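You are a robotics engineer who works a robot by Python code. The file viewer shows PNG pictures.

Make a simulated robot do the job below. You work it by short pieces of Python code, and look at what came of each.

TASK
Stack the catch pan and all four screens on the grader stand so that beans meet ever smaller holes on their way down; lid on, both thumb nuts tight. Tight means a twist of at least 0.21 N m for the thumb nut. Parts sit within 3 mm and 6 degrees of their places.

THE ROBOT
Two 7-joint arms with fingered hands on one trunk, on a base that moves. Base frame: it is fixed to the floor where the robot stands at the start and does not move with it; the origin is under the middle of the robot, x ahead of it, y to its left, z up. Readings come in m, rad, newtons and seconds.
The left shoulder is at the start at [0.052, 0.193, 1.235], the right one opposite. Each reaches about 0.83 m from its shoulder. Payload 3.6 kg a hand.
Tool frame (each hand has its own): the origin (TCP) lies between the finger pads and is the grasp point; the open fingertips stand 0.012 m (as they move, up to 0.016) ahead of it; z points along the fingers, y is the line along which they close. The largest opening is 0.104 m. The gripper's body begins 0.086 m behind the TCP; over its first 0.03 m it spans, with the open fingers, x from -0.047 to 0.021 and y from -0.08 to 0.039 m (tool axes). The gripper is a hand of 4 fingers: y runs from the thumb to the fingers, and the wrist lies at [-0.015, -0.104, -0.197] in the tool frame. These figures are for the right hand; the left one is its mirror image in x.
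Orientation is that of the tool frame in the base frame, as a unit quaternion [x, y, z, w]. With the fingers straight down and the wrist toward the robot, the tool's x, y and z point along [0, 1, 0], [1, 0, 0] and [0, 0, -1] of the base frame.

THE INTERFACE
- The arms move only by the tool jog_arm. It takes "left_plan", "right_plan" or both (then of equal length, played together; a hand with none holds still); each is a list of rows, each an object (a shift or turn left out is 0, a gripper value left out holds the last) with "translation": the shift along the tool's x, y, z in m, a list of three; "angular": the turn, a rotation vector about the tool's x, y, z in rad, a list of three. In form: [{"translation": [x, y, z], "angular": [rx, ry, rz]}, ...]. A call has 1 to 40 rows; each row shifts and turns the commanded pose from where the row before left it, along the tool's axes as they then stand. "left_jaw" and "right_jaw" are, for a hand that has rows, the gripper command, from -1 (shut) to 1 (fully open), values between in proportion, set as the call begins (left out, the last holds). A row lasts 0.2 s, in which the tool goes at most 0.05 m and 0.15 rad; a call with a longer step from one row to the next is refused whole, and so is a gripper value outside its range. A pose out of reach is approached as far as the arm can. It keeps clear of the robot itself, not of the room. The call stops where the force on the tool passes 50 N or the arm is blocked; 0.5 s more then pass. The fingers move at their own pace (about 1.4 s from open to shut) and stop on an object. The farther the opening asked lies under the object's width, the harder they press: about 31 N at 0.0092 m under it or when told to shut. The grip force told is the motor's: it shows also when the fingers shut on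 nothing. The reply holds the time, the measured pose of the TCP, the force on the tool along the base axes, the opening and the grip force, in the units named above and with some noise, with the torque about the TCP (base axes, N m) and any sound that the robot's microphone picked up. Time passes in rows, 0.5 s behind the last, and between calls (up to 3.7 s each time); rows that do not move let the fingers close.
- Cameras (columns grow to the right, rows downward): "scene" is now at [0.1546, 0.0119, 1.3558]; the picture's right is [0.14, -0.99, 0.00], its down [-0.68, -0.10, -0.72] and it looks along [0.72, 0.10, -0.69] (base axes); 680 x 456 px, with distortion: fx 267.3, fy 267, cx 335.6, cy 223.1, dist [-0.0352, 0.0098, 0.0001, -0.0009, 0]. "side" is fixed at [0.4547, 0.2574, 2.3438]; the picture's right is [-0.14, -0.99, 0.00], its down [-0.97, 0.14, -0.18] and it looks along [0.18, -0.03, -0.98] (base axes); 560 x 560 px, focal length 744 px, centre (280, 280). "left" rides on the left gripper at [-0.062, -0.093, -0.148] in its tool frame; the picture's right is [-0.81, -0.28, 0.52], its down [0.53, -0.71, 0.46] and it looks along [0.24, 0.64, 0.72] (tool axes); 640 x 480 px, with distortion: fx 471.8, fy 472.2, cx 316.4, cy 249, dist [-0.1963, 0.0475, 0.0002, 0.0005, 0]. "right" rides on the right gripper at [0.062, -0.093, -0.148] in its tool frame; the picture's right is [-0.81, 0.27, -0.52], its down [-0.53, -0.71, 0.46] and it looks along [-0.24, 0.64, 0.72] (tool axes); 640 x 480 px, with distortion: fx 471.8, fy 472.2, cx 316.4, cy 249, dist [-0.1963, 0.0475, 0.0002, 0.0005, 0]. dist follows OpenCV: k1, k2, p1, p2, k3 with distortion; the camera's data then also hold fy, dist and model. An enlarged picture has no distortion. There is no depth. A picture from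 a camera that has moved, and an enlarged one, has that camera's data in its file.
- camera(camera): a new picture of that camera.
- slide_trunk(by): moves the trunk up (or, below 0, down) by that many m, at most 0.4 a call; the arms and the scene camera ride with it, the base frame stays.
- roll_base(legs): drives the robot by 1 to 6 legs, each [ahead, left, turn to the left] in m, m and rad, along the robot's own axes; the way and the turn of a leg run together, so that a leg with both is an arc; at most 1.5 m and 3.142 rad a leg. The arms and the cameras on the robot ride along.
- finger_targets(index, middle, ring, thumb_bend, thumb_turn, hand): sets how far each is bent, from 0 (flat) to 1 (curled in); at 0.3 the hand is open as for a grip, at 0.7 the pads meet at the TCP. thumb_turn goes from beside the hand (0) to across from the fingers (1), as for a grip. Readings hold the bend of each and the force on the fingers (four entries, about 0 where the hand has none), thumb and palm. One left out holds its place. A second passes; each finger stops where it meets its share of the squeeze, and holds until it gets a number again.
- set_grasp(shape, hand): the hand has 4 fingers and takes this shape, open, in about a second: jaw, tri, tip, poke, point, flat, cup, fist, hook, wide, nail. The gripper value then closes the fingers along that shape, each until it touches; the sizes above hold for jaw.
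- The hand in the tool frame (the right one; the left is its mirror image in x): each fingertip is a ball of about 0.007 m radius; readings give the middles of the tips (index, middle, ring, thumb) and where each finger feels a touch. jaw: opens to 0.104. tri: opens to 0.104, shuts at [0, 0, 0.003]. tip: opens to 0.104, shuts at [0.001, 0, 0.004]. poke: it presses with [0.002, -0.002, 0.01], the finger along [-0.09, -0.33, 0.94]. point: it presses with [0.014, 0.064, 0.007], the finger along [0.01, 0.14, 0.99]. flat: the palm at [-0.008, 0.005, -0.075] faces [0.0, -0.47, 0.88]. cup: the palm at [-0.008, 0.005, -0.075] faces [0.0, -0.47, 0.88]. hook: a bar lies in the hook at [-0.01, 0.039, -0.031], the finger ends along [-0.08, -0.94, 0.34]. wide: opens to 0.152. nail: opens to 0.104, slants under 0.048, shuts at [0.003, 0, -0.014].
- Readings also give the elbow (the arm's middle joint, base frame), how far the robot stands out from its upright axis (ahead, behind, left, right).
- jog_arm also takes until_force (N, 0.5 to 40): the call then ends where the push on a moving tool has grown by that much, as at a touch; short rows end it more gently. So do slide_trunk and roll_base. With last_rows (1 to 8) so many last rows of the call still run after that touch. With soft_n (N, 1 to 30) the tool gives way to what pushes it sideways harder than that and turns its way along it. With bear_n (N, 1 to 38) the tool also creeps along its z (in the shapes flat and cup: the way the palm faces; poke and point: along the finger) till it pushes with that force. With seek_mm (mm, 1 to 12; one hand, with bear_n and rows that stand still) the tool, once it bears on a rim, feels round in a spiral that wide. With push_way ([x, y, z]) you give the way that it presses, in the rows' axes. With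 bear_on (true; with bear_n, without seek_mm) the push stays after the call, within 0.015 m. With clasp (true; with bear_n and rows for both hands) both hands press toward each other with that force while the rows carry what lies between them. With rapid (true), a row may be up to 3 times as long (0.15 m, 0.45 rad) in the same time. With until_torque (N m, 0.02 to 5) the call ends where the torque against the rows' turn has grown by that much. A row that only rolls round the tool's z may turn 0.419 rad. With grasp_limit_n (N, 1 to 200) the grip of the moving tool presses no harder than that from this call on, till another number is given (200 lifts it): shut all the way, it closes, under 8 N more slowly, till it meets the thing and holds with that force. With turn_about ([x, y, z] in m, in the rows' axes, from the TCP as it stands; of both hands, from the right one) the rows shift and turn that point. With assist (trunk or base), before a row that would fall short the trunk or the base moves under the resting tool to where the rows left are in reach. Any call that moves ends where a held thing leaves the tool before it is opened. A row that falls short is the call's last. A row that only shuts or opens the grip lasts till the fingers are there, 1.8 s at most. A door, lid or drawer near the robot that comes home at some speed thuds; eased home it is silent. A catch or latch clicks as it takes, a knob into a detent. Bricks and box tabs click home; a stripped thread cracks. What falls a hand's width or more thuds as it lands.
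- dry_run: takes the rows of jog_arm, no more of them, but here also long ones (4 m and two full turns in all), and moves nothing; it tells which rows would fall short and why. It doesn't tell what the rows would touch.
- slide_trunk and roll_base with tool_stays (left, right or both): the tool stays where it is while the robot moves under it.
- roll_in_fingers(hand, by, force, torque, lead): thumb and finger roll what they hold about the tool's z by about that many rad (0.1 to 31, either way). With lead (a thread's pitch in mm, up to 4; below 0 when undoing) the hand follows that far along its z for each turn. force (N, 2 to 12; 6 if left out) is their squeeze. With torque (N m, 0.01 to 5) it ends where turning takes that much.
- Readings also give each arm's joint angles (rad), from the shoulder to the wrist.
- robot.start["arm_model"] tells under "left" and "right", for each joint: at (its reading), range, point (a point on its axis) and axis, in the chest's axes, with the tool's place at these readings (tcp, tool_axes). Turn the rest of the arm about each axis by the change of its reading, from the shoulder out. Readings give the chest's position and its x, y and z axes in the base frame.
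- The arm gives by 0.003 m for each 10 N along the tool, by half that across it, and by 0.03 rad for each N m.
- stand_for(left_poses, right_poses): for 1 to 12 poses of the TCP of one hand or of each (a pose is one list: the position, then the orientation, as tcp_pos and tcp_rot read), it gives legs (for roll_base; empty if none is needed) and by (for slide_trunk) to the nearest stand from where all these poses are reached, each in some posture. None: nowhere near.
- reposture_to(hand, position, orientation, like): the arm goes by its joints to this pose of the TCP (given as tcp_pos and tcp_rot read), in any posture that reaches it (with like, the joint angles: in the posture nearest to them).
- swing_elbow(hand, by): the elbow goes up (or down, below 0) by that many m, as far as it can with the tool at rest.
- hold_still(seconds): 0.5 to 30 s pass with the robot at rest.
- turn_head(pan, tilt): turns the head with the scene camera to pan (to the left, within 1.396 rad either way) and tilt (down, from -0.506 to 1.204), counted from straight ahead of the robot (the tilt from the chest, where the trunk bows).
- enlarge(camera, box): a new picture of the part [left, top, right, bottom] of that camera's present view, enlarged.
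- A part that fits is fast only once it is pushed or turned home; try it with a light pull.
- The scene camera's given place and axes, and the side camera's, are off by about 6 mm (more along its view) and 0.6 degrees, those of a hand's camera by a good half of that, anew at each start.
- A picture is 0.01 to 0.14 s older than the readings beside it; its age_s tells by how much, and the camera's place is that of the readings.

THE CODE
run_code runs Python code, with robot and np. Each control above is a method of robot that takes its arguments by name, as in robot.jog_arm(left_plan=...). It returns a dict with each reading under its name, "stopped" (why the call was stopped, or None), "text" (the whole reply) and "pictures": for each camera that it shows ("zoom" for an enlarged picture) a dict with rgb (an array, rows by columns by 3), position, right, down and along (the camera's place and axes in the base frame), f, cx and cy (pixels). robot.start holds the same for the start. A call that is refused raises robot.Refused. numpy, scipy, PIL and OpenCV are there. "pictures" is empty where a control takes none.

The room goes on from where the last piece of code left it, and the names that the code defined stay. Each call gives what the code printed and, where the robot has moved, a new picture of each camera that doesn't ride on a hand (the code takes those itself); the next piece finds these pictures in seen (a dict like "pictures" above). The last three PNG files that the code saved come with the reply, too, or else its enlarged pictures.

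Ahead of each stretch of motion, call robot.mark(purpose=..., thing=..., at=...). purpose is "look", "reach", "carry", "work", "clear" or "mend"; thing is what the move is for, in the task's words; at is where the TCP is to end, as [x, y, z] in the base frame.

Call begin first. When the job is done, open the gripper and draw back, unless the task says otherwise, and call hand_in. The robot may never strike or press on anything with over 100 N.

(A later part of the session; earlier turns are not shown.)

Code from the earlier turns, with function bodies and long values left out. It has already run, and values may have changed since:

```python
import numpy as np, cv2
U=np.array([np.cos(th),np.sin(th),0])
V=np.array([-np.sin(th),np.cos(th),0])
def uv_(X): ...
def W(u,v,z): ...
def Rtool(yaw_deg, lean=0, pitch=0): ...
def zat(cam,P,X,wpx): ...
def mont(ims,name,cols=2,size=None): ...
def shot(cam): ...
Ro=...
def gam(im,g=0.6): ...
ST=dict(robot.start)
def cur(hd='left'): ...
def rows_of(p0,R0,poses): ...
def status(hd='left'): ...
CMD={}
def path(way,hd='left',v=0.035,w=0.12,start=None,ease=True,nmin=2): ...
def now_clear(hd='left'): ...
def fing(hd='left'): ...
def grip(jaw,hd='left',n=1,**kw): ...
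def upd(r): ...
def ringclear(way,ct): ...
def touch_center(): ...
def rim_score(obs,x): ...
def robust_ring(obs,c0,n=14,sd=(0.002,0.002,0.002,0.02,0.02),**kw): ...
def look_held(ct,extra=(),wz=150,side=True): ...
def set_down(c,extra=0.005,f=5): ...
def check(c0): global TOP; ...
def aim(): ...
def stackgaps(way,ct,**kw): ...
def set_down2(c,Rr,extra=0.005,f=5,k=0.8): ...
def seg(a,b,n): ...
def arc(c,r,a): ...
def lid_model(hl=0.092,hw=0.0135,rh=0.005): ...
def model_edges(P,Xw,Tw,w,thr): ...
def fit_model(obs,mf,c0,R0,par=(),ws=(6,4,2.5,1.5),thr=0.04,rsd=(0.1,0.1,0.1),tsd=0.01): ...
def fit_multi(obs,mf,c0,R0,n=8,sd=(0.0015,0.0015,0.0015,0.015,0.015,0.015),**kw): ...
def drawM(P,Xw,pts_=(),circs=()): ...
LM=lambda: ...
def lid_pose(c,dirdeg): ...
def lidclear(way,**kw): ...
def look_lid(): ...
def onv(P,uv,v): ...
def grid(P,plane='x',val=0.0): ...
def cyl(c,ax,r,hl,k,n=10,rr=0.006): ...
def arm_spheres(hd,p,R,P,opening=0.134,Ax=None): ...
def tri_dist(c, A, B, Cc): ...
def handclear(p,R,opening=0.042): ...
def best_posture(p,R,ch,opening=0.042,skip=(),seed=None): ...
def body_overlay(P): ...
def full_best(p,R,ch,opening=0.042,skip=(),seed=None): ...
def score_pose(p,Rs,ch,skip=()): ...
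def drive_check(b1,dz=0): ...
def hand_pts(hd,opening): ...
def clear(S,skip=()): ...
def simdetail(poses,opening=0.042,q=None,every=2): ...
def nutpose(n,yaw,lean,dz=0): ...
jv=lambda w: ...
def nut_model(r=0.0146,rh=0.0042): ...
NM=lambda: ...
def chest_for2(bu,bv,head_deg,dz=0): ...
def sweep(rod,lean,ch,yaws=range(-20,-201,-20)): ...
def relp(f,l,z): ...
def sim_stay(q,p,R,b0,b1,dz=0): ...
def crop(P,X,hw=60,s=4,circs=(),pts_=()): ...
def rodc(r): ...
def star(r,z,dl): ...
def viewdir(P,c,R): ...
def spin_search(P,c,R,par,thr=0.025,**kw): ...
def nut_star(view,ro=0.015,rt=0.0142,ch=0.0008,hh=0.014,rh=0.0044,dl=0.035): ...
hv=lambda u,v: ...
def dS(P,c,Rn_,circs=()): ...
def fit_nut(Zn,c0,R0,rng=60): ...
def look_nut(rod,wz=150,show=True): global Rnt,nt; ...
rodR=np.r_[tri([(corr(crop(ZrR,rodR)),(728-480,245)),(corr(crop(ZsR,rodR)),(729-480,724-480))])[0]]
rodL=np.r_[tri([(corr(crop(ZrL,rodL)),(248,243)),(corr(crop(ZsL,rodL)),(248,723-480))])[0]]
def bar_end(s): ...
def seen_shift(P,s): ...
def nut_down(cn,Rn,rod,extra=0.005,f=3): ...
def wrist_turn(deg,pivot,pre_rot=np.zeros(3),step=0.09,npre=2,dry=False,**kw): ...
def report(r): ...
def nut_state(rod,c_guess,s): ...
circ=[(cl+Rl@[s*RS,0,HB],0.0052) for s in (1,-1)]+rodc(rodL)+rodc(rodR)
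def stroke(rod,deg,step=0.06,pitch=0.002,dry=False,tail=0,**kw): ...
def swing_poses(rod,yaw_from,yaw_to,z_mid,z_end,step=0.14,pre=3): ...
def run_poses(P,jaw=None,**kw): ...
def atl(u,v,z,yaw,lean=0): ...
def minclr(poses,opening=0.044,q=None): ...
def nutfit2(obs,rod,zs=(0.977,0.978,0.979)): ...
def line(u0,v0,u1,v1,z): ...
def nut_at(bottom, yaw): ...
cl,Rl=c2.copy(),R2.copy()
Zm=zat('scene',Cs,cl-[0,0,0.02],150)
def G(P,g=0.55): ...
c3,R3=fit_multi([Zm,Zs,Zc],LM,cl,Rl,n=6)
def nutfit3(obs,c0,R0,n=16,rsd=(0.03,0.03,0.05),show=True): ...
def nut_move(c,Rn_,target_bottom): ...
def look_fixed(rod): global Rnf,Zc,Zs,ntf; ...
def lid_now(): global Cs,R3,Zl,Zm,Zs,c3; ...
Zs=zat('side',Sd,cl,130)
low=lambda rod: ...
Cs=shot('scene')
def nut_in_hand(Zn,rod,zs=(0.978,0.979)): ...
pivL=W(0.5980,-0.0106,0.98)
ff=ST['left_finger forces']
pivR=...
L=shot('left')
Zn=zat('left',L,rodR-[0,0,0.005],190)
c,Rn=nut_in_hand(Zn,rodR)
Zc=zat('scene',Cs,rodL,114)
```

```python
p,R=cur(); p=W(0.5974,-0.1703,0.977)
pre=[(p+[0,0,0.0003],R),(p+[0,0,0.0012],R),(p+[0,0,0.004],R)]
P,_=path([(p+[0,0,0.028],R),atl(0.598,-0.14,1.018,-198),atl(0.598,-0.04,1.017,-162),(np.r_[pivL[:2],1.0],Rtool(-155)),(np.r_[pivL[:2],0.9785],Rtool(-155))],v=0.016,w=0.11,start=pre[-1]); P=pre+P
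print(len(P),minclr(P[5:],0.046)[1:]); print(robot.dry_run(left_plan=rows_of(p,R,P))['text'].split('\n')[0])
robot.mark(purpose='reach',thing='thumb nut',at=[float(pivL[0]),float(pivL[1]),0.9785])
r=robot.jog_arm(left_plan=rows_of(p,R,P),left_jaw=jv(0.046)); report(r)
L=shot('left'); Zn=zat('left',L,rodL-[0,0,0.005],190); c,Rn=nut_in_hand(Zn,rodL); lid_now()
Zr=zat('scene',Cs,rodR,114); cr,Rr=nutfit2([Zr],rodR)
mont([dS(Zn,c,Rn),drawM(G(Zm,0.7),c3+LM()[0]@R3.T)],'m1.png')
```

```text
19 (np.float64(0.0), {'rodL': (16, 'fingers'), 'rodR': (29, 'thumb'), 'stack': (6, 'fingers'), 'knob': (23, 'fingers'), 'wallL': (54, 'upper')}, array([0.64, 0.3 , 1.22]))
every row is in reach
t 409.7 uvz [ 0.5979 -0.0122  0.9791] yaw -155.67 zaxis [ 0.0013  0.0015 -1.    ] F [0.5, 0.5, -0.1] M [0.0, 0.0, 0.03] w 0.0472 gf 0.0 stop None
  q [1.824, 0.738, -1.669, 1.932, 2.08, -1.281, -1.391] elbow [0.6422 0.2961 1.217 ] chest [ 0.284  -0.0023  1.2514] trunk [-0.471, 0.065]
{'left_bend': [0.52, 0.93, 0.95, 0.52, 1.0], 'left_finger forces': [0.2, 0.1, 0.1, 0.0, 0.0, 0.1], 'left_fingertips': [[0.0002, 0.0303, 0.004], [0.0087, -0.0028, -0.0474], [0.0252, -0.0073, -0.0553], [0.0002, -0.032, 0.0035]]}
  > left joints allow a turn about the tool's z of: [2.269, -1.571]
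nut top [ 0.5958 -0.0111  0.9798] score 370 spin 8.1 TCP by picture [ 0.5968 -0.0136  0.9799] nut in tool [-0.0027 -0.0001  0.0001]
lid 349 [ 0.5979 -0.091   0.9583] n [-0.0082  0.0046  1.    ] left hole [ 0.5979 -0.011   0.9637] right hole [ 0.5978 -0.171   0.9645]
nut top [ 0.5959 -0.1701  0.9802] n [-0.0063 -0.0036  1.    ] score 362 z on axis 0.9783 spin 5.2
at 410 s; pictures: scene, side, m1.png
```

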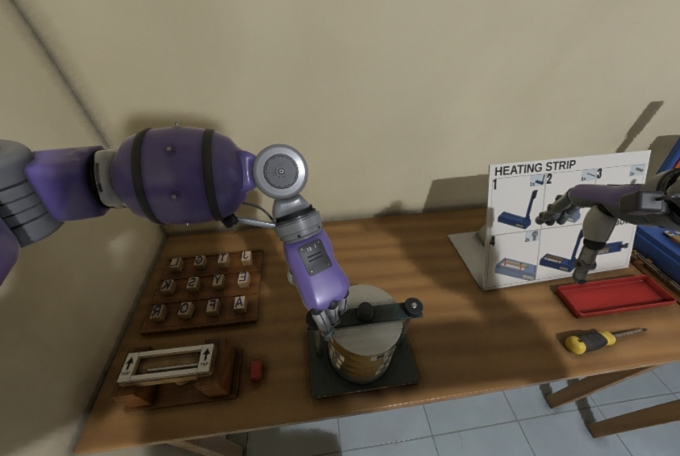

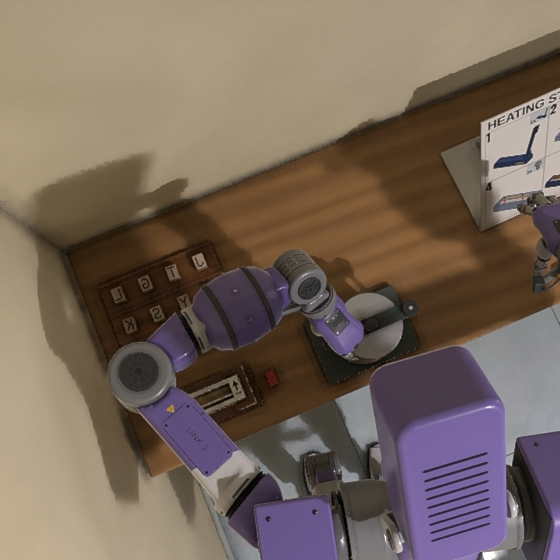

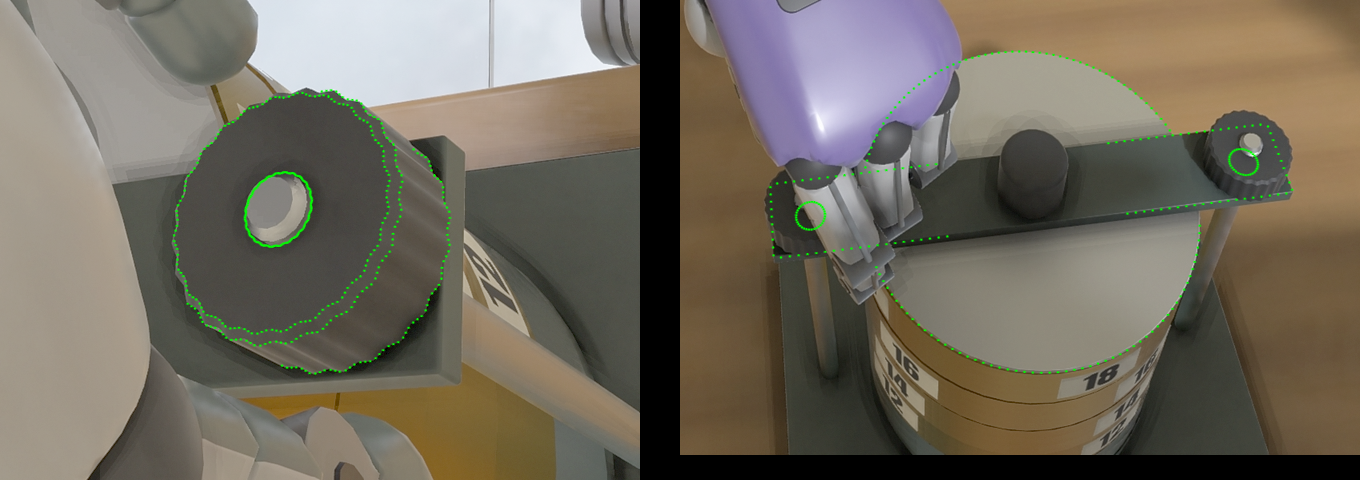

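```python
robot.mark(purpose='work',thing='thumb nut',at=[float(pivL[0]),float(pivL[1]),0.9785])
r=upd(robot.jog_arm(left_plan=[dict(translation=[-0.0017,0.0,0.0008])]+[dict(translation=[0,0,0])]*4,left_jaw=-1,grasp_limit_n=30)); CMD['left']=None; status(); fing()
ff=ST['left_finger forces']
L=shot('left'); Zn=zat('left',L,rodL-[0,0,0.005],190); c,Rn=nut_in_hand(Zn,rodL)
if ff[0]>15 and ff[4]>15:
    p,R=cur(); pv=(p+rodL)/2
    r=stroke(pv,-60,step=0.035,pitch=0.00125,until_torque=0.36)
L=shot('left'); Zn=zat('left',L,rodL-[0,0,0.005],190); c,Rn=nut_in_hand(Zn,rodL); lid_now()
Zr=zat('scene',Cs,rodR,114); cr,Rr=nutfit2([Zr],rodR)
mont([dS(Zn,c,Rn),drawM(G(Zm,0.7),c3+LM()[0]@R3.T)],'m1.png')
```

```text
t 411.2 uvz [ 0.5983 -0.0091  0.978 ] yaw -155.57 zaxis [ 0.0028  0.0002 -1.    ] F [1.1, -3.5, -0.8] M [-0.08, -0.02, 0.19] w 0.028 gf 30.0 stop None
  q [1.82, 0.747, -1.669, 1.937, 2.075, -1.279, -1.395] elbow [0.6384 0.3006 1.2151] chest [ 0.2841 -0.0026  1.2514] trunk [-0.471, 0.065]
{'left_bend': [0.61, 0.94, 0.96, 0.61, 1.0], 'left_finger forces': [19.1, 0.0, 0.1, 0.0, 19.1, 0.1], 'left_fingertips': [[-0.0068, 0.0185, 0.0034], [0.0095, -0.0028, -0.0484], [0.0253, -0.0069, -0.0569], [-0.0006, -0.0179, 0.0034]], 'left_touch': [[-0.0071, 0.0148, 0.0036], None, None, [-0.0017, -0.0148, 0.0026]]}
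nut top [ 0.5969 -0.0105  0.9786] score 298 spin 7.3 TCP by picture [ 0.5977 -0.0108  0.9774] nut in tool [-0.0005  0.0006 -0.0012]
t 417.7 uvz [0.5976 0.     0.9779] yaw 144.64 zaxis [-0.008   0.0163 -0.9998] F [-7.5, 19.9, 0.3] M [0.06, -0.01, -0.07] w 0.018 gf 29.5 stop None
  q [1.857, 0.44, -1.716, 1.798, 2.025, -1.78, -2.115] elbow [0.6645 0.2079 1.2206] chest [ 0.2839 -0.0007  1.2522] trunk [-0.471, 0.065]
{'left_bend': [0.71, 1.0, 1.0, 0.67, 0.99], 'left_finger forces': [30.0, 0.1, 0.1, 0.0, 0.0, 0.0], 'left_fingertips': [[-0.0019, 0.0079, -0.0002], [0.0094, -0.0024, -0.0578], [0.0252, -0.004, -0.0663], [-0.0092, 0.0047, -0.0059]], 'left_touch': [[-0.0016, 0.0055, 0.0025], None, None, None]}
  > left joints allow a turn about the tool's z of: [1.222, -2.618]
turned deg -59.8
nut top [ 0.5967 -0.0131  0.9807] score 208 spin 7.0 TCP by picture [ 0.598  -0.0007  0.9776] nut in tool [ 0.0108 -0.0061 -0.0033]
lid 402 [ 0.5979 -0.093   0.9596] n [-0.0083 -0.0131  0.9999] left hole [ 0.598  -0.0131  0.9664] right hole [ 0.5976 -0.1731  0.9643]
nut top [ 0.5959 -0.1724  0.9801] n [-0.0061 -0.011   0.9999] score 365 z on axis 0.9805 spin 4.4
at 418 s; pictures: scene, side, m1.png
```

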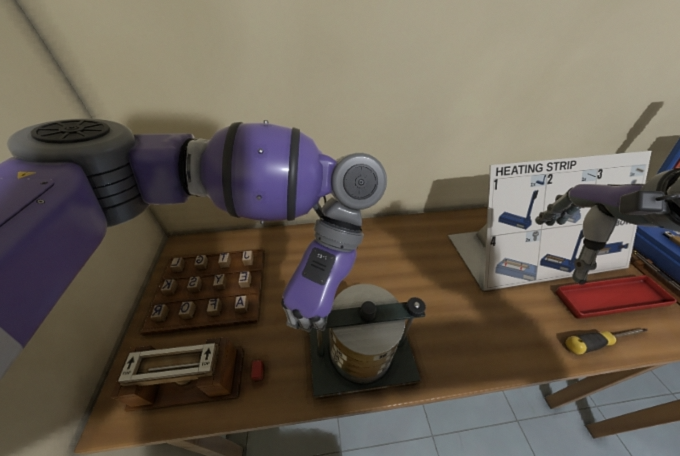

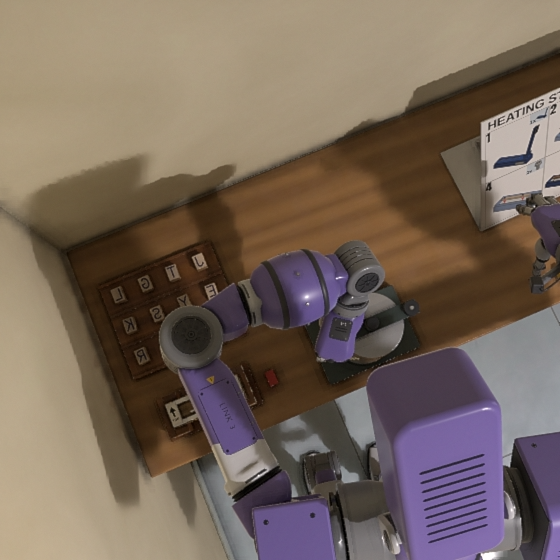

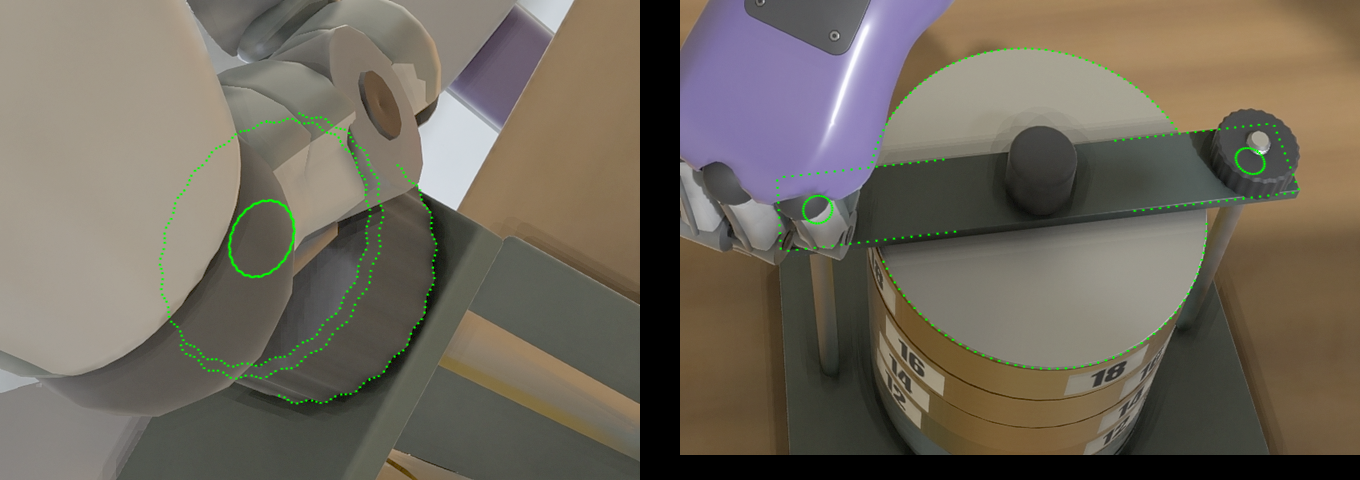

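```python
p,R=cur(); robot.mark(purpose='mend',thing='thumb nut',at=[float(k) for k in p+0.018*V+[0,0,0.025]])
dv=[0.0012,0.0028,0.0046,0.0066,0.0088,0.0112,0.014,0.0165,0.018,0.018]; dz=[0,0,0,0,0,0.0005,0.002,0.007,0.016,0.024]
P=[(p+a*V+[0,0,b],R) for a,b in zip(dv,dz)]
r=robot.jog_arm(left_plan=rows_of(p,R,P)); report(r)
lid_now(); Zc=zat('scene',Cs,rodL,114); cL_,RL_=nutfit2([Zc],rodL,zs=(0.977,0.978,0.979,0.980)); Zr=zat('scene',Cs,rodR,114); cr,Rr=nutfit2([Zr],rodR)
Zb=zat('scene',Cs,cl-[0,0,0.07],190)
mont([drawM(G(Zb,0.7),c3+LM()[0]@R3.T,circs=rodc(rodL)[:1]+rodc(rodR)[:1]+low(rodL)+low(rodR)),dS(Zc,cL_,RL_,rodc(rodL)[:1])],'m1.png')
```

```text
t 419.1 uvz [0.595  0.0063 0.9774] yaw 144.23 zaxis [-0.0105  0.0175 -0.9998] F [-8.1, 7.4, -1.8] M [0.02, 0.0, -0.02] w 0.0064 gf 29.6 stop stopped in row 5 (left hand): the held thing left the tool; the commanded pose is now the measured one
  q [1.854, 0.459, -1.719, 1.82, 2.023, -1.782, -2.117] elbow [0.6624 0.2089 1.2213] chest [ 0.2829 -0.0021  1.2522] trunk [-0.471, 0.065]
{'left_bend': [0.72, 1.0, 1.0, 0.78, 0.98], 'left_finger forces': [23.2, 0.0, 0.1, 0.0, 0.1, 0.0], 'left_fingertips': [[-0.002, 0.0041, 0.0011], [0.0094, -0.0024, -0.0578], [0.0252, -0.004, -0.0663], [-0.0116, 0.0099, -0.0057]], 'left_touch': [[-0.003, 0.0046, -0.0007], None, None, None]}
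  > left joints allow a turn about the tool's z of: [1.222, -2.618]
  > stopped in row 5 (left hand): the held thing left the tool; the commanded pose is now the measured one
lid 406 [ 0.5979 -0.091   0.9588] n [-0.0058 -0.0001  1.    ] left hole [ 0.5981 -0.011   0.9646] right hole [ 0.5975 -0.171   0.9645]
nut top [ 0.5972 -0.0105  0.9769] n [-0.006  -0.0009  1.    ] score 145 z on axis 0.9776 spin 10.8
nut top [ 0.5959 -0.1702  0.9801] n [-0.0069 -0.0005  1.    ] score 354 z on axis 0.9784 spin 4.5
at 426 s; pictures: scene, side, m1.png
```

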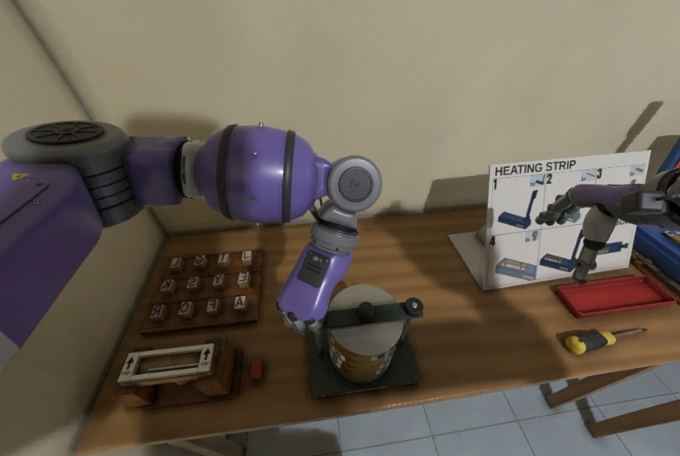

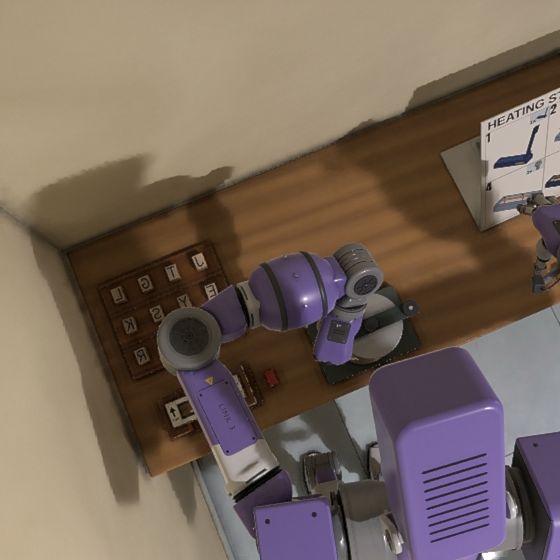

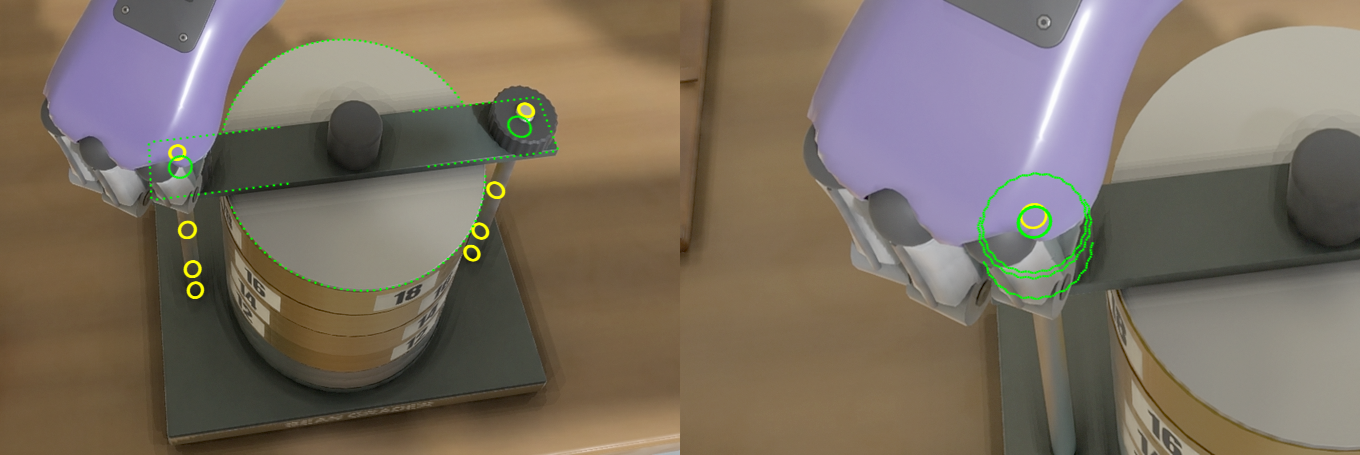

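```python
p,R=cur(); dd=-0.3*U+0.954*V
dv=[0.002,0.0045,0.0075,0.010,0.011,0.011]; dz=[0,0,0.001,0.005,0.013,0.021]
P=[(p+a*dd+[0,0,b],R) for a,b in zip(dv,dz)]
r=robot.jog_arm(left_plan=rows_of(p,R,P),grasp_limit_n=3); report(r)
lid_now(); L=shot('left'); Zn=zat('left',L,rodL-[0,0,0.005],190)
mont([gam(Zn['rgb'],0.6),drawM(G(Zm,0.7),c3+LM()[0]@R3.T)],'m1.png')
```

```text
t 429.8 uvz [0.5942 0.0118 0.9966] yaw 144.48 zaxis [-0.0078  0.0099 -0.9999] F [-0.7, 0.0, -0.3] M [0.0, -0.03, -0.03] w 0.0002 gf 2.6 stop None
  q [1.883, 0.494, -1.686, 1.869, 2.058, -1.803, -2.089] elbow [0.662  0.2227 1.2272] chest [ 0.284  -0.0034  1.2512] trunk [-0.471, 0.065]
{'left_bend': [0.69, 0.96, 0.98, 0.7, 1.0], 'left_finger forces': [0.0, 0.0, 0.0, 0.0, 0.0, 0.0], 'left_fingertips': [[-0.0009, 0.0067, 0.0045], [0.0089, -0.0026, -0.052], [0.0244, -0.0068, -0.0607], [-0.0008, -0.0062, 0.0032]]}
  > left joints allow a turn about the tool's z of: [1.396, -2.443]
lid 403 [ 0.5979 -0.091   0.9587] n [-0.0058  0.0015  1.    ] left hole [ 0.5983 -0.011   0.9644] right hole [ 0.5975 -0.171   0.9646]
at 430 s; pictures: scene, side, m1.png
```

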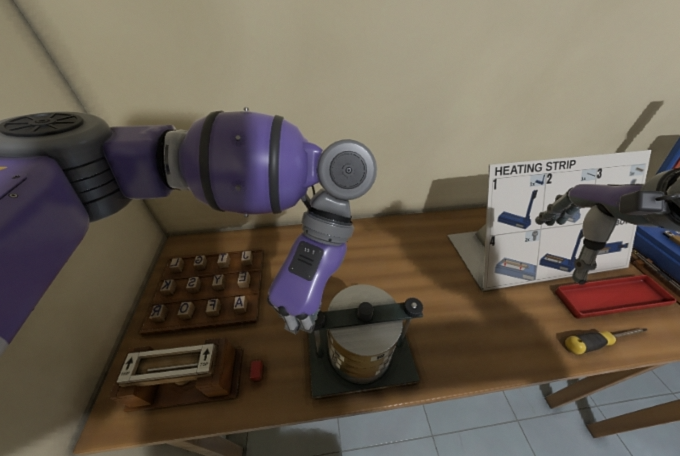

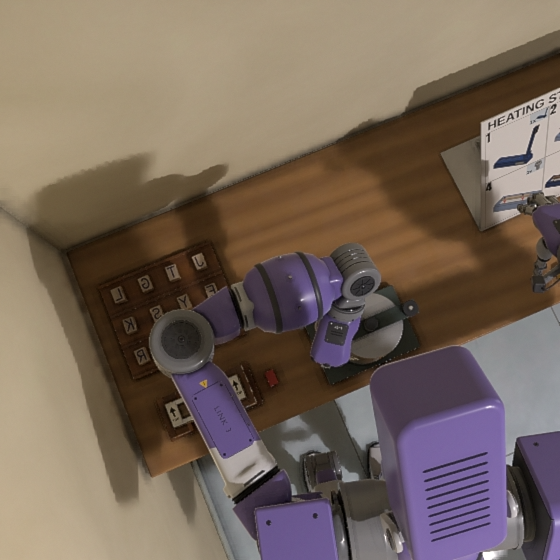

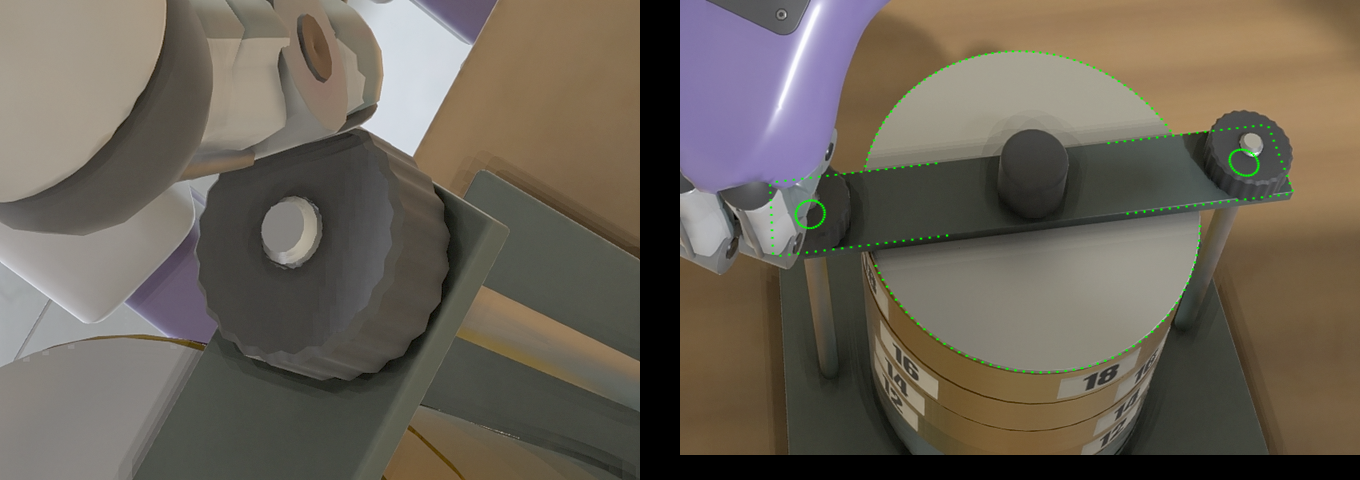

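```python
c,Rn=nut_in_hand(Zn,rodL)
p,R=cur(); p=(p+np.array(Zn['position'])-R@[-0.062,-0.093,-0.148])/2
P,_=path([(p+[0,0,0.005]-0.004*V,Rtool(-210)),(np.r_[rodL[:2],0.999],Rtool(-180)),(np.r_[rodL[:2],0.9775],Rtool(-172))],v=0.006,w=0.11,start=(p,R)); print(len(P),minclr(P,0.046)[1:])
robot.mark(purpose='mend',thing='thumb nut',at=[float(rodL[0]),float(rodL[1]),0.9775])
r=robot.jog_arm(left_plan=rows_of(p,R,P),left_jaw=jv(0.046),grasp_limit_n=30); report(r)
L=shot('left'); Zn=zat('left',L,rodL-[0,0,0.005],190); c,Rn=nut_in_hand(Zn,rodL)
mont([dS(Zn,c,Rn)],'m1.png')
```

```text
nut top [ 0.5969 -0.0106  0.9783] score 357 spin 7.8 TCP by picture [0.593  0.0102 0.9966] nut in tool [ 0.0148 -0.0155  0.0181]
12 (np.float64(0.0), {'rodL': (16, 'thumb'), 'stack': (13, 'fingers'), 'knob': (28, 'fingers')}, array([0.65, 0.27, 1.22]))
t 432.6 uvz [ 0.5967 -0.0095  0.9788] yaw -172.41 zaxis [-0.0038  0.0073 -1.    ] F [0.2, 0.8, 0.0] M [0.0, -0.03, -0.02] w 0.0458 gf 0.0 stop None
  q [1.833, 0.644, -1.676, 1.864, 2.107, -1.443, -1.606] elbow [0.6512 0.2686 1.2176] chest [ 0.2842 -0.0035  1.2509] trunk [-0.471, 0.065]
{'left_bend': [0.52, 0.93, 0.95, 0.52, 1.0], 'left_finger forces': [0.0, 0.0, 0.0, 0.0, 0.1, 0.1], 'left_fingertips': [[0.0007, 0.0298, 0.0039], [0.0085, -0.0047, -0.0474], [0.0242, -0.0077, -0.056], [-0.001, -0.0308, 0.0024]]}
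  > left joints allow a turn about the tool's z of: [2.094, -1.745]
nut top [ 0.597  -0.0111  0.9783] score 375 spin 7.4 TCP by picture [ 0.5961 -0.0108  0.9777] nut in tool [ 0.0003 -0.0009 -0.0007]
at 433 s; pictures: scene, side, m1.png
```

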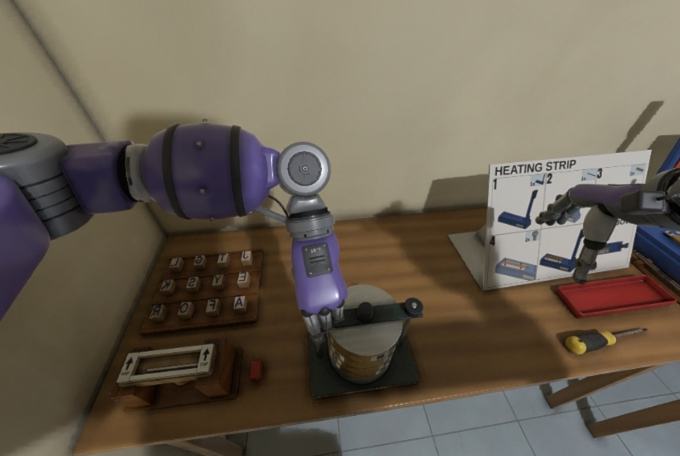

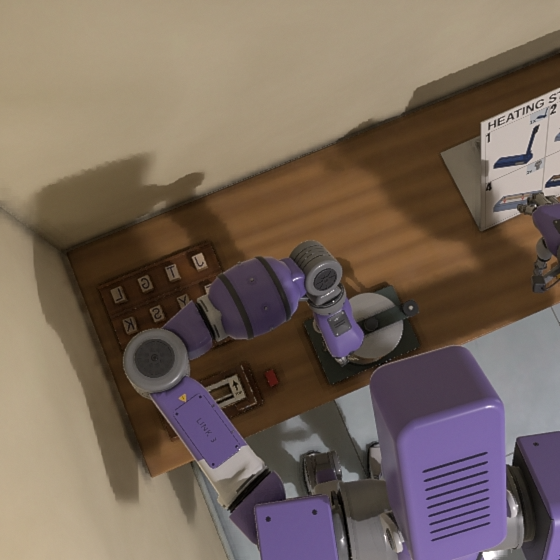

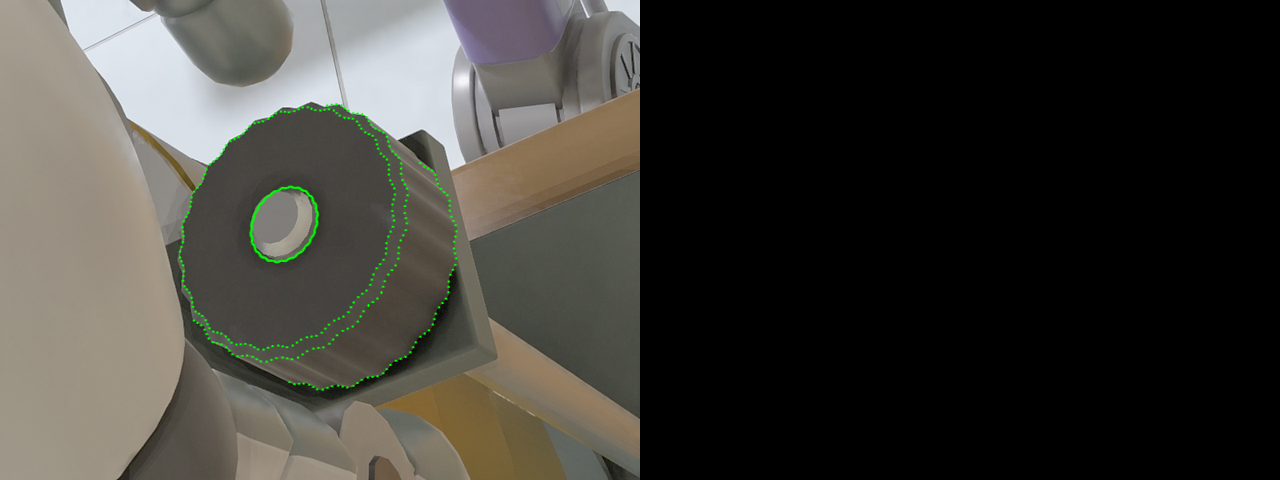

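```python
r=grip(-1,n=5,grasp_limit_n=30); CMD['left']=None
ft=np.array(ST['left_fingertips']); print('tip x',ft[0,0],ft[3,0],'Mz',ST['left_moment'][2])
```

```text
t 434.8 uvz [ 0.5968 -0.0096  0.9787] yaw -172.41 zaxis [-0.0038  0.0073 -1.    ] F [1.1, -0.6, -0.2] M [-0.03, 0.03, 0.01] w 0.0194 gf 29.5 stop None
  q [1.833, 0.646, -1.676, 1.864, 2.107, -1.442, -1.606] elbow [0.6512 0.2686 1.2176] chest [ 0.2842 -0.0036  1.2509] trunk [-0.471, 0.065]
{'left_bend': [0.61, 0.99, 1.0, 0.61, 1.0], 'left_finger forces': [28.5, 0.0, 0.0, 0.1, 28.7, 0.1], 'left_fingertips': [[0.0, 0.0172, 0.0039], [0.0078, -0.0031, -0.0559], [0.0252, -0.0056, -0.0638], [-0.0005, -0.0189, 0.0026]], 'left_touch': [[-0.0004, 0.0141, 0.0047], None, None, [0.0007, -0.0147, 0.0026]]}
  > left joints allow a turn about the tool's z of: [2.094, -1.745]
tip x 0.0 -0.0005 Mz 0.01
at 435 s; pictures: scene, side
```

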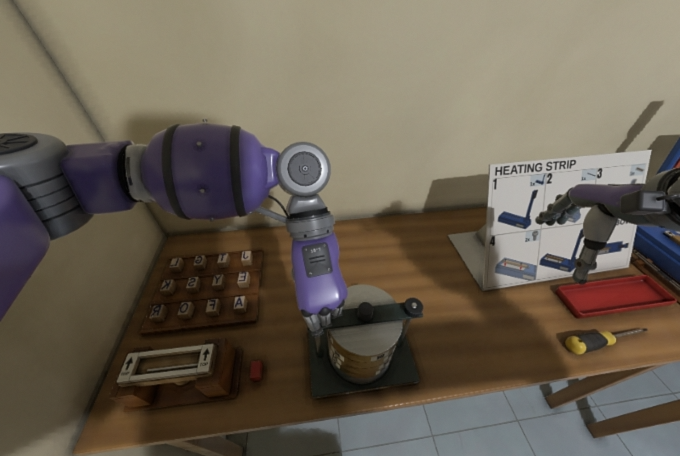

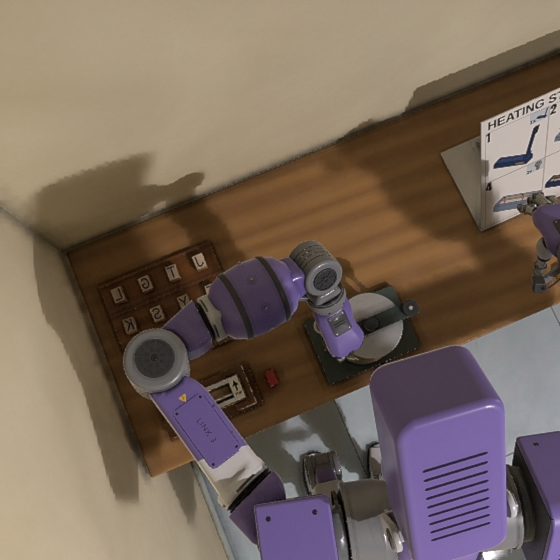

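```python
robot.mark(purpose='work',thing='thumb nut',at=[float(rodL[0]),float(rodL[1]),0.978])
p,R=cur(); r=stroke(p,-20,step=0.03,pitch=0.0,until_torque=0.31)
L=shot('left'); Zn=zat('left',L,rodL-[0,0,0.005],190); c,Rn=nut_in_hand(Zn,rodL); lid_now()
Zr=zat('scene',Cs,rodR,114); cr,Rr=nutfit2([Zr],rodR)
mont([dS(Zn,c,Rn),drawM(G(Zm,0.7),c3+LM()[0]@R3.T)],'m1.png')
```

```text
t 439.2 uvz [ 0.5972 -0.0071  0.9781] yaw 168.32 zaxis [-0.0001  0.0117 -0.9999] F [1.5, 6.6, 1.2] M [0.03, 0.0, 0.27] w 0.02 gf 30.4 stop None
  q [1.838, 0.541, -1.689, 1.81, 2.086, -1.609, -1.838] elbow [0.6597 0.2377 1.2185] chest [ 0.2853 -0.0026  1.2519] trunk [-0.471, 0.065]
{'left_bend': [0.61, 1.0, 1.0, 0.61, 1.0], 'left_finger forces': [26.1, 0.0, 0.0, 0.1, 31.6, 0.0], 'left_fingertips': [[0.0, 0.0172, 0.0039], [0.0078, -0.0018, -0.0586], [0.0248, -0.0035, -0.0663], [-0.0031, -0.0188, 0.0024]], 'left_touch': [[-0.0001, 0.014, 0.0037], None, None, [-0.0008, -0.0148, 0.0034]]}
  > left joints allow a turn about the tool's z of: [1.745, -2.094]
turned deg -19.3
nut top [ 0.5975 -0.0092  0.9791] score 262 spin 7.1 TCP by picture [ 0.5977 -0.0058  0.9782] nut in tool [ 0.0033 -0.0004 -0.0009]
lid 353 [ 0.5979 -0.0911  0.9584] n [-0.008   0.0025  1.    ] left hole [ 0.5982 -0.0111  0.964 ] right hole [ 0.5976 -0.1711  0.9644]
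nut top [ 0.596  -0.1703  0.9799] n [-0.0065  0.0031  1.    ] score 354 z on axis 0.9783 spin 4.0
at 439 s; pictures: scene, side, m1.png
```

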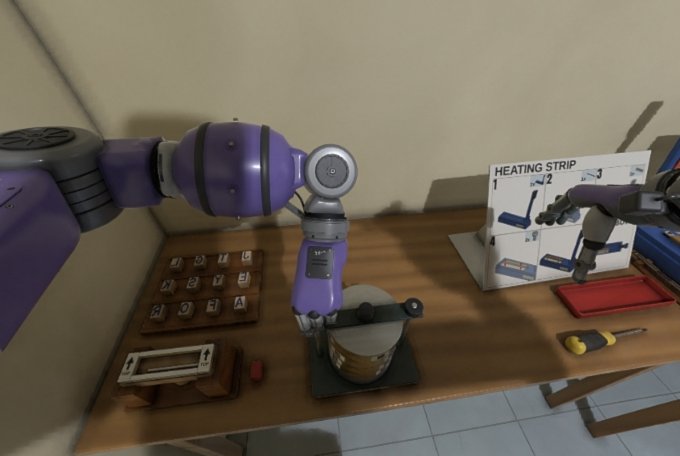

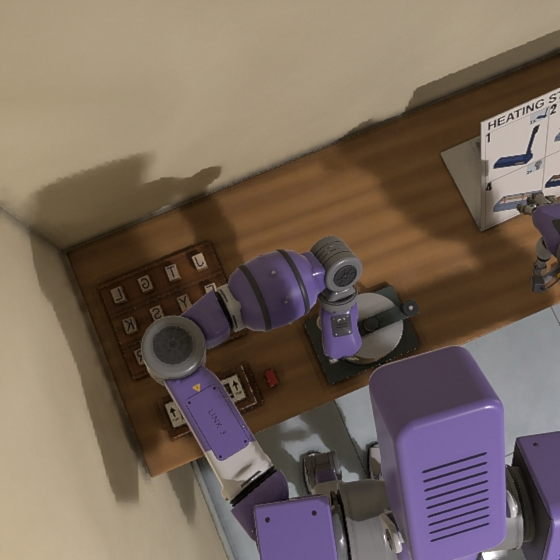

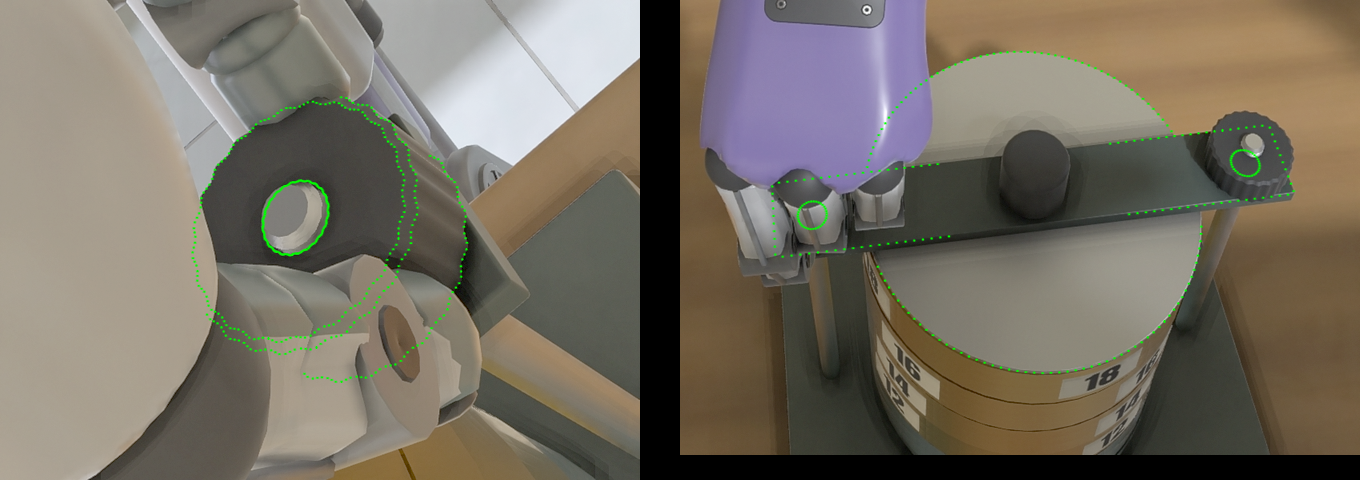

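```python
p,R=cur()
pre=[(p+[0,0,0.0003],R),(p+[0,0,0.0012],R),(p+[0,0,0.004],R)]
P,_=path([(p+[0,0,0.035],R),atl(0.61,0.005,1.07,-188),atl(0.63,0.03,1.12,-185)],v=0.022,w=0.1,start=pre[-1]); P=pre+P
o=minclr(P[5:],0.104); print(len(P),o[1:]); print(robot.dry_run(left_plan=rows_of(p,R,P))['text'].split('\n')[0])
if o[2].get('wallL',(99,))[0]>30:
    robot.mark(purpose='clear',thing='thumb nut',at=[float(k) for k in P[-1][0]])
    r=robot.jog_arm(left_plan=rows_of(p,R,P),left_jaw=1.0); report(r); now_clear()
    lid_now(); Zc=zat('scene',Cs,rodL,114); cL_,RL_=nutfit2([Zc],rodL,zs=(0.977,0.978,0.979,0.980)); Zr=zat('scene',Cs,rodR,114); cr,Rr=nutfit2([Zr],rodR)
    Zb=zat('scene',Cs,cl-[0,0,0.06],170); Zf=zat('scene',Cs,cl-0.05*U-[0,0,0.07],114)
    mont([gam(Zb['rgb'],0.65),gam(Zf['rgb'],0.65),gam(Zs['rgb'],0.65)],'m1.png')
```

```text
12 (np.float64(0.0), {'stack': (57, 'thumb')}, array([0.65, 0.28, 1.28]))
every row is in reach
t 447.8 uvz [0.6305 0.0267 1.1208] yaw 174.49 zaxis [ 0.0013 -0.0089 -1.    ] F [0.6, 0.5, -0.1] M [0.01, -0.01, -0.01] w 0.0953 gf 0.1 stop None
  q [2.075, 0.674, -1.534, 1.773, 2.347, -1.826, -1.758] elbow [0.6442 0.2766 1.283 ] chest [ 0.2844 -0.0038  1.251 ] trunk [-0.472, 0.064]
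{'left_bend': [0.31, 0.93, 0.95, 0.32, 0.97], 'left_finger forces': [0.1, 0.1, 0.1, 0.0, 0.0, 0.0], 'left_fingertips': [[-0.0003, 0.0582, 0.0015], [0.0075, -0.0039, -0.0471], [0.0245, -0.0068, -0.0563], [-0.0007, -0.0598, 0.0006]]}
  > left joints allow a turn about the tool's z of: [1.571, -2.269]
{'rodL': (0.137, 'fingers'), 'rodR': (0.223, 'fingers'), 'stack': (0.157, 'fingers'), 'knob': (0.165, 'fingers'), 'wall': (0.218, 'wrist'), 'wallL': (0.076, 'upper'), 'card': (0.445, 'cuff'), 'prop': (0.531, 'thumb')}
lid 458 [ 0.5979 -0.0911  0.9588] n [-0.0049 -0.0027  1.    ] left hole [ 0.5981 -0.0111  0.9648] right hole [ 0.5977 -0.1711  0.9644]
nut top [ 0.597  -0.0108  0.9789] n [-0.0018 -0.0114  0.9999] score 326 z on axis 0.9793 spin 7.6
nut top [ 0.5961 -0.1702  0.98  ] n [-0.0075 -0.0051  1.    ] score 361 z on axis 0.9785 spin 5.2
at 455 s; pictures: scene, side, m1.png
```

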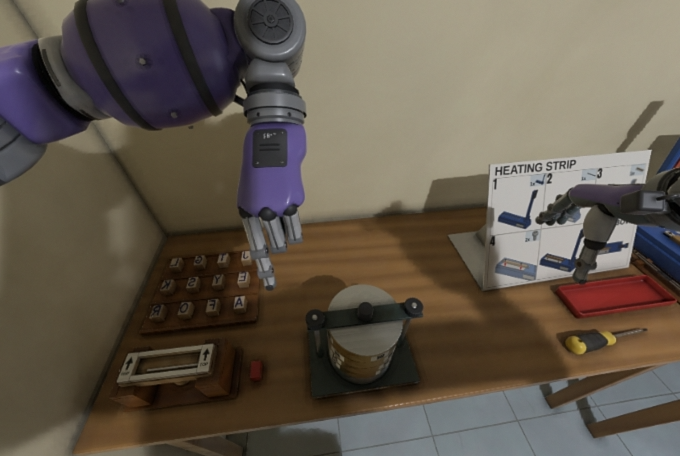

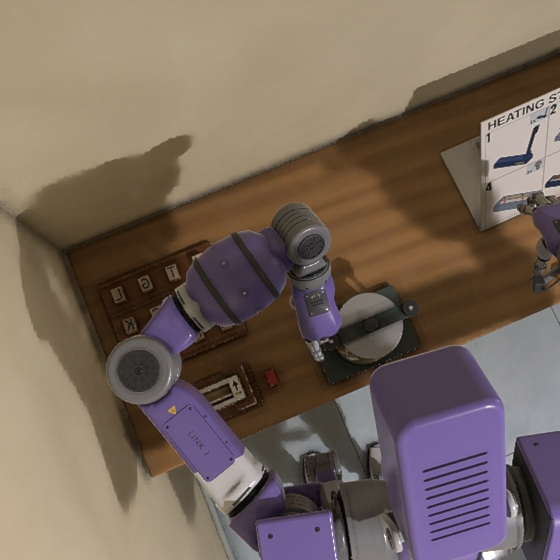

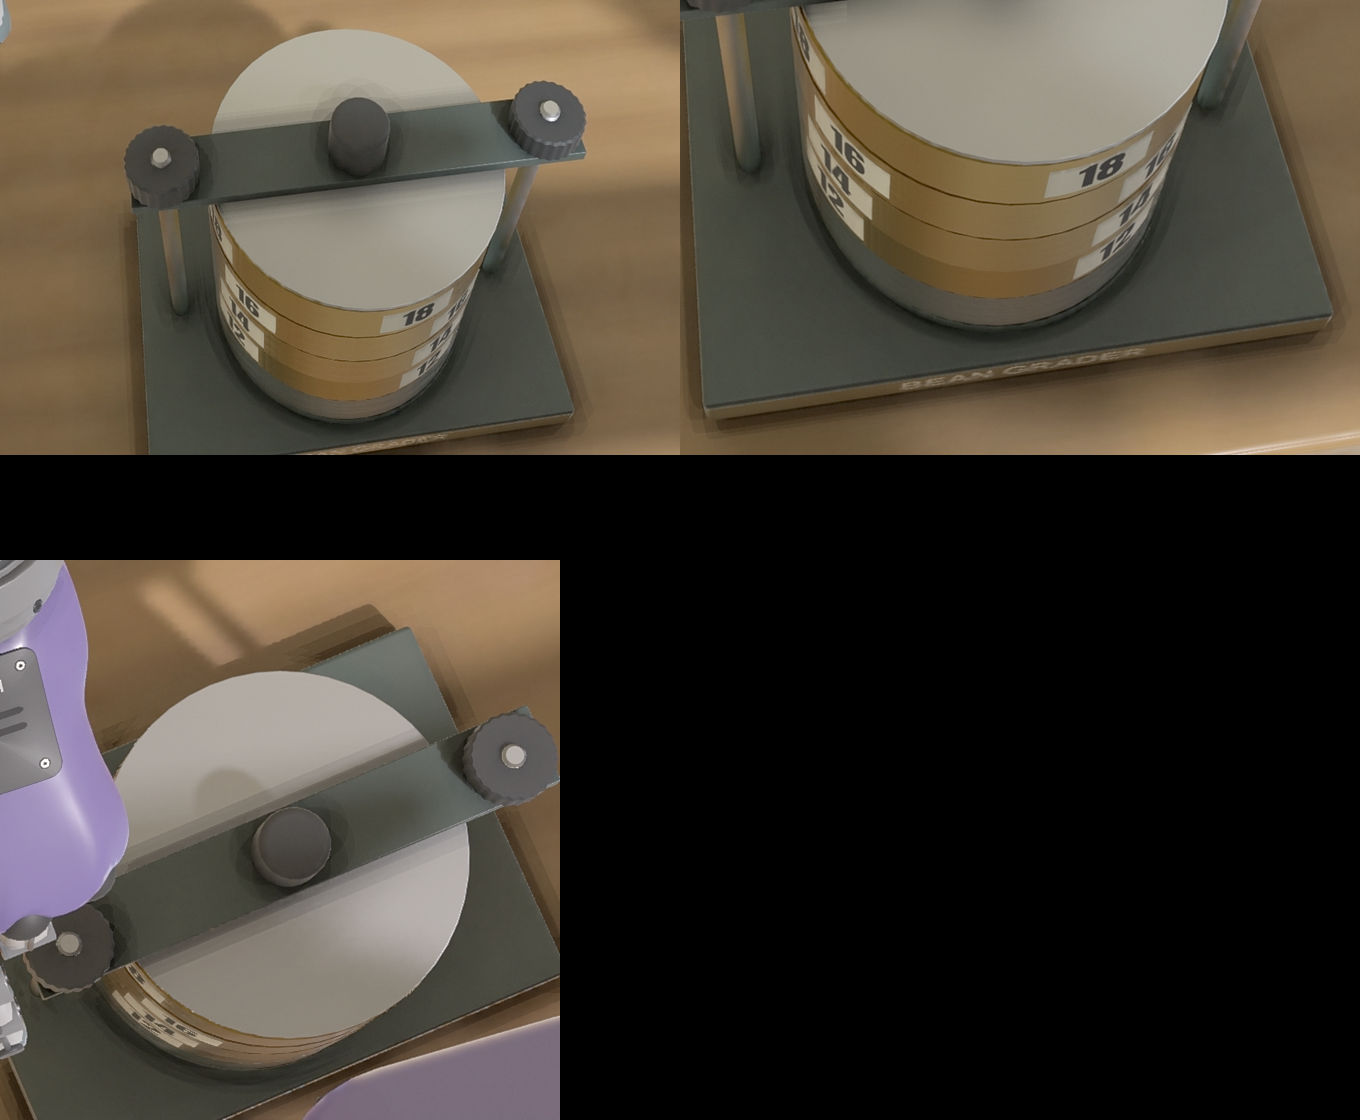

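```python
ctr=W(0.5968,-0.0903,0)
a=np.linspace(0,2*np.pi,160); Xs=[]
for k in range(0,6):
    X=circ(np.r_[ctr[:2],0.9572-0.026*k],Ro,a); d=(X-np.r_[ctr[:2],0])[:,:2]@(np.array(Cs['position'])-ctr)[:2]; Xs.append(X[d>0.005])
im=drawM(G(Zf,0.6),np.vstack(Xs))
Sd=shot('side'); s0=robot.start['pictures']['side']['rgb']
mont([cv2.resize(im,None,fx=1.7,fy=1.7,interpolation=cv2.INTER_CUBIC)],'m1.png'); mont([s0,Sd['rgb']],'m2.png')
print('lid off centre mm',(uv_(c3-ctr)[:2]*1000).round(1),'tilt deg %.2f'%np.degrees(np.arccos(R3[2,2])))
```

```text
lid off centre mm [ 1.1 -0.8] tilt deg 0.32
at 457 s; pictures: m2.png
```

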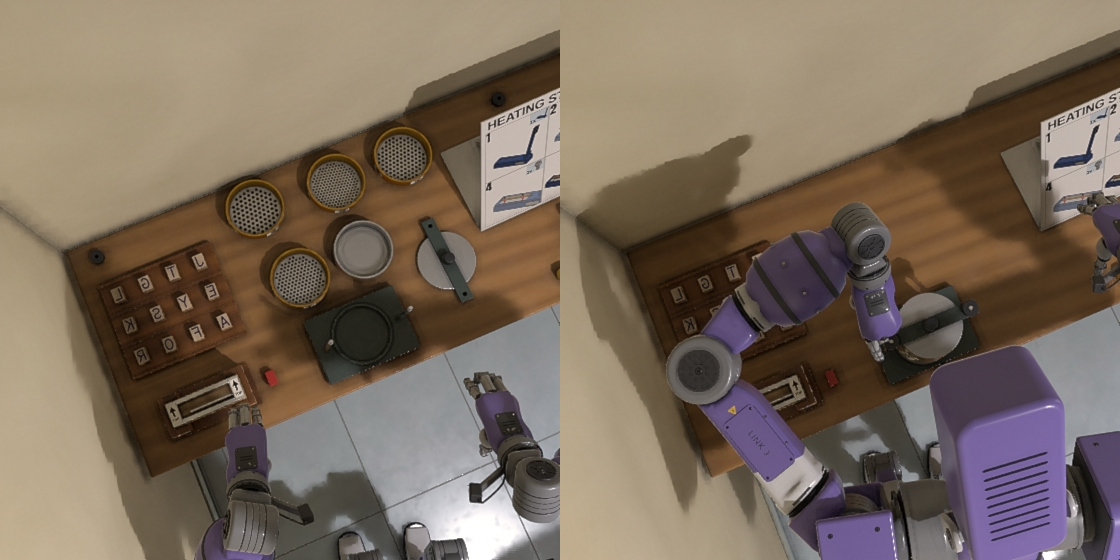

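```python
from PIL import Image
Image.fromarray(cv2.resize(np.array(im),None,fx=1.7,fy=1.7,interpolation=cv2.INTER_CUBIC)).save('seams.png')
```

```text
at 457 s; pictures: seams.png
```

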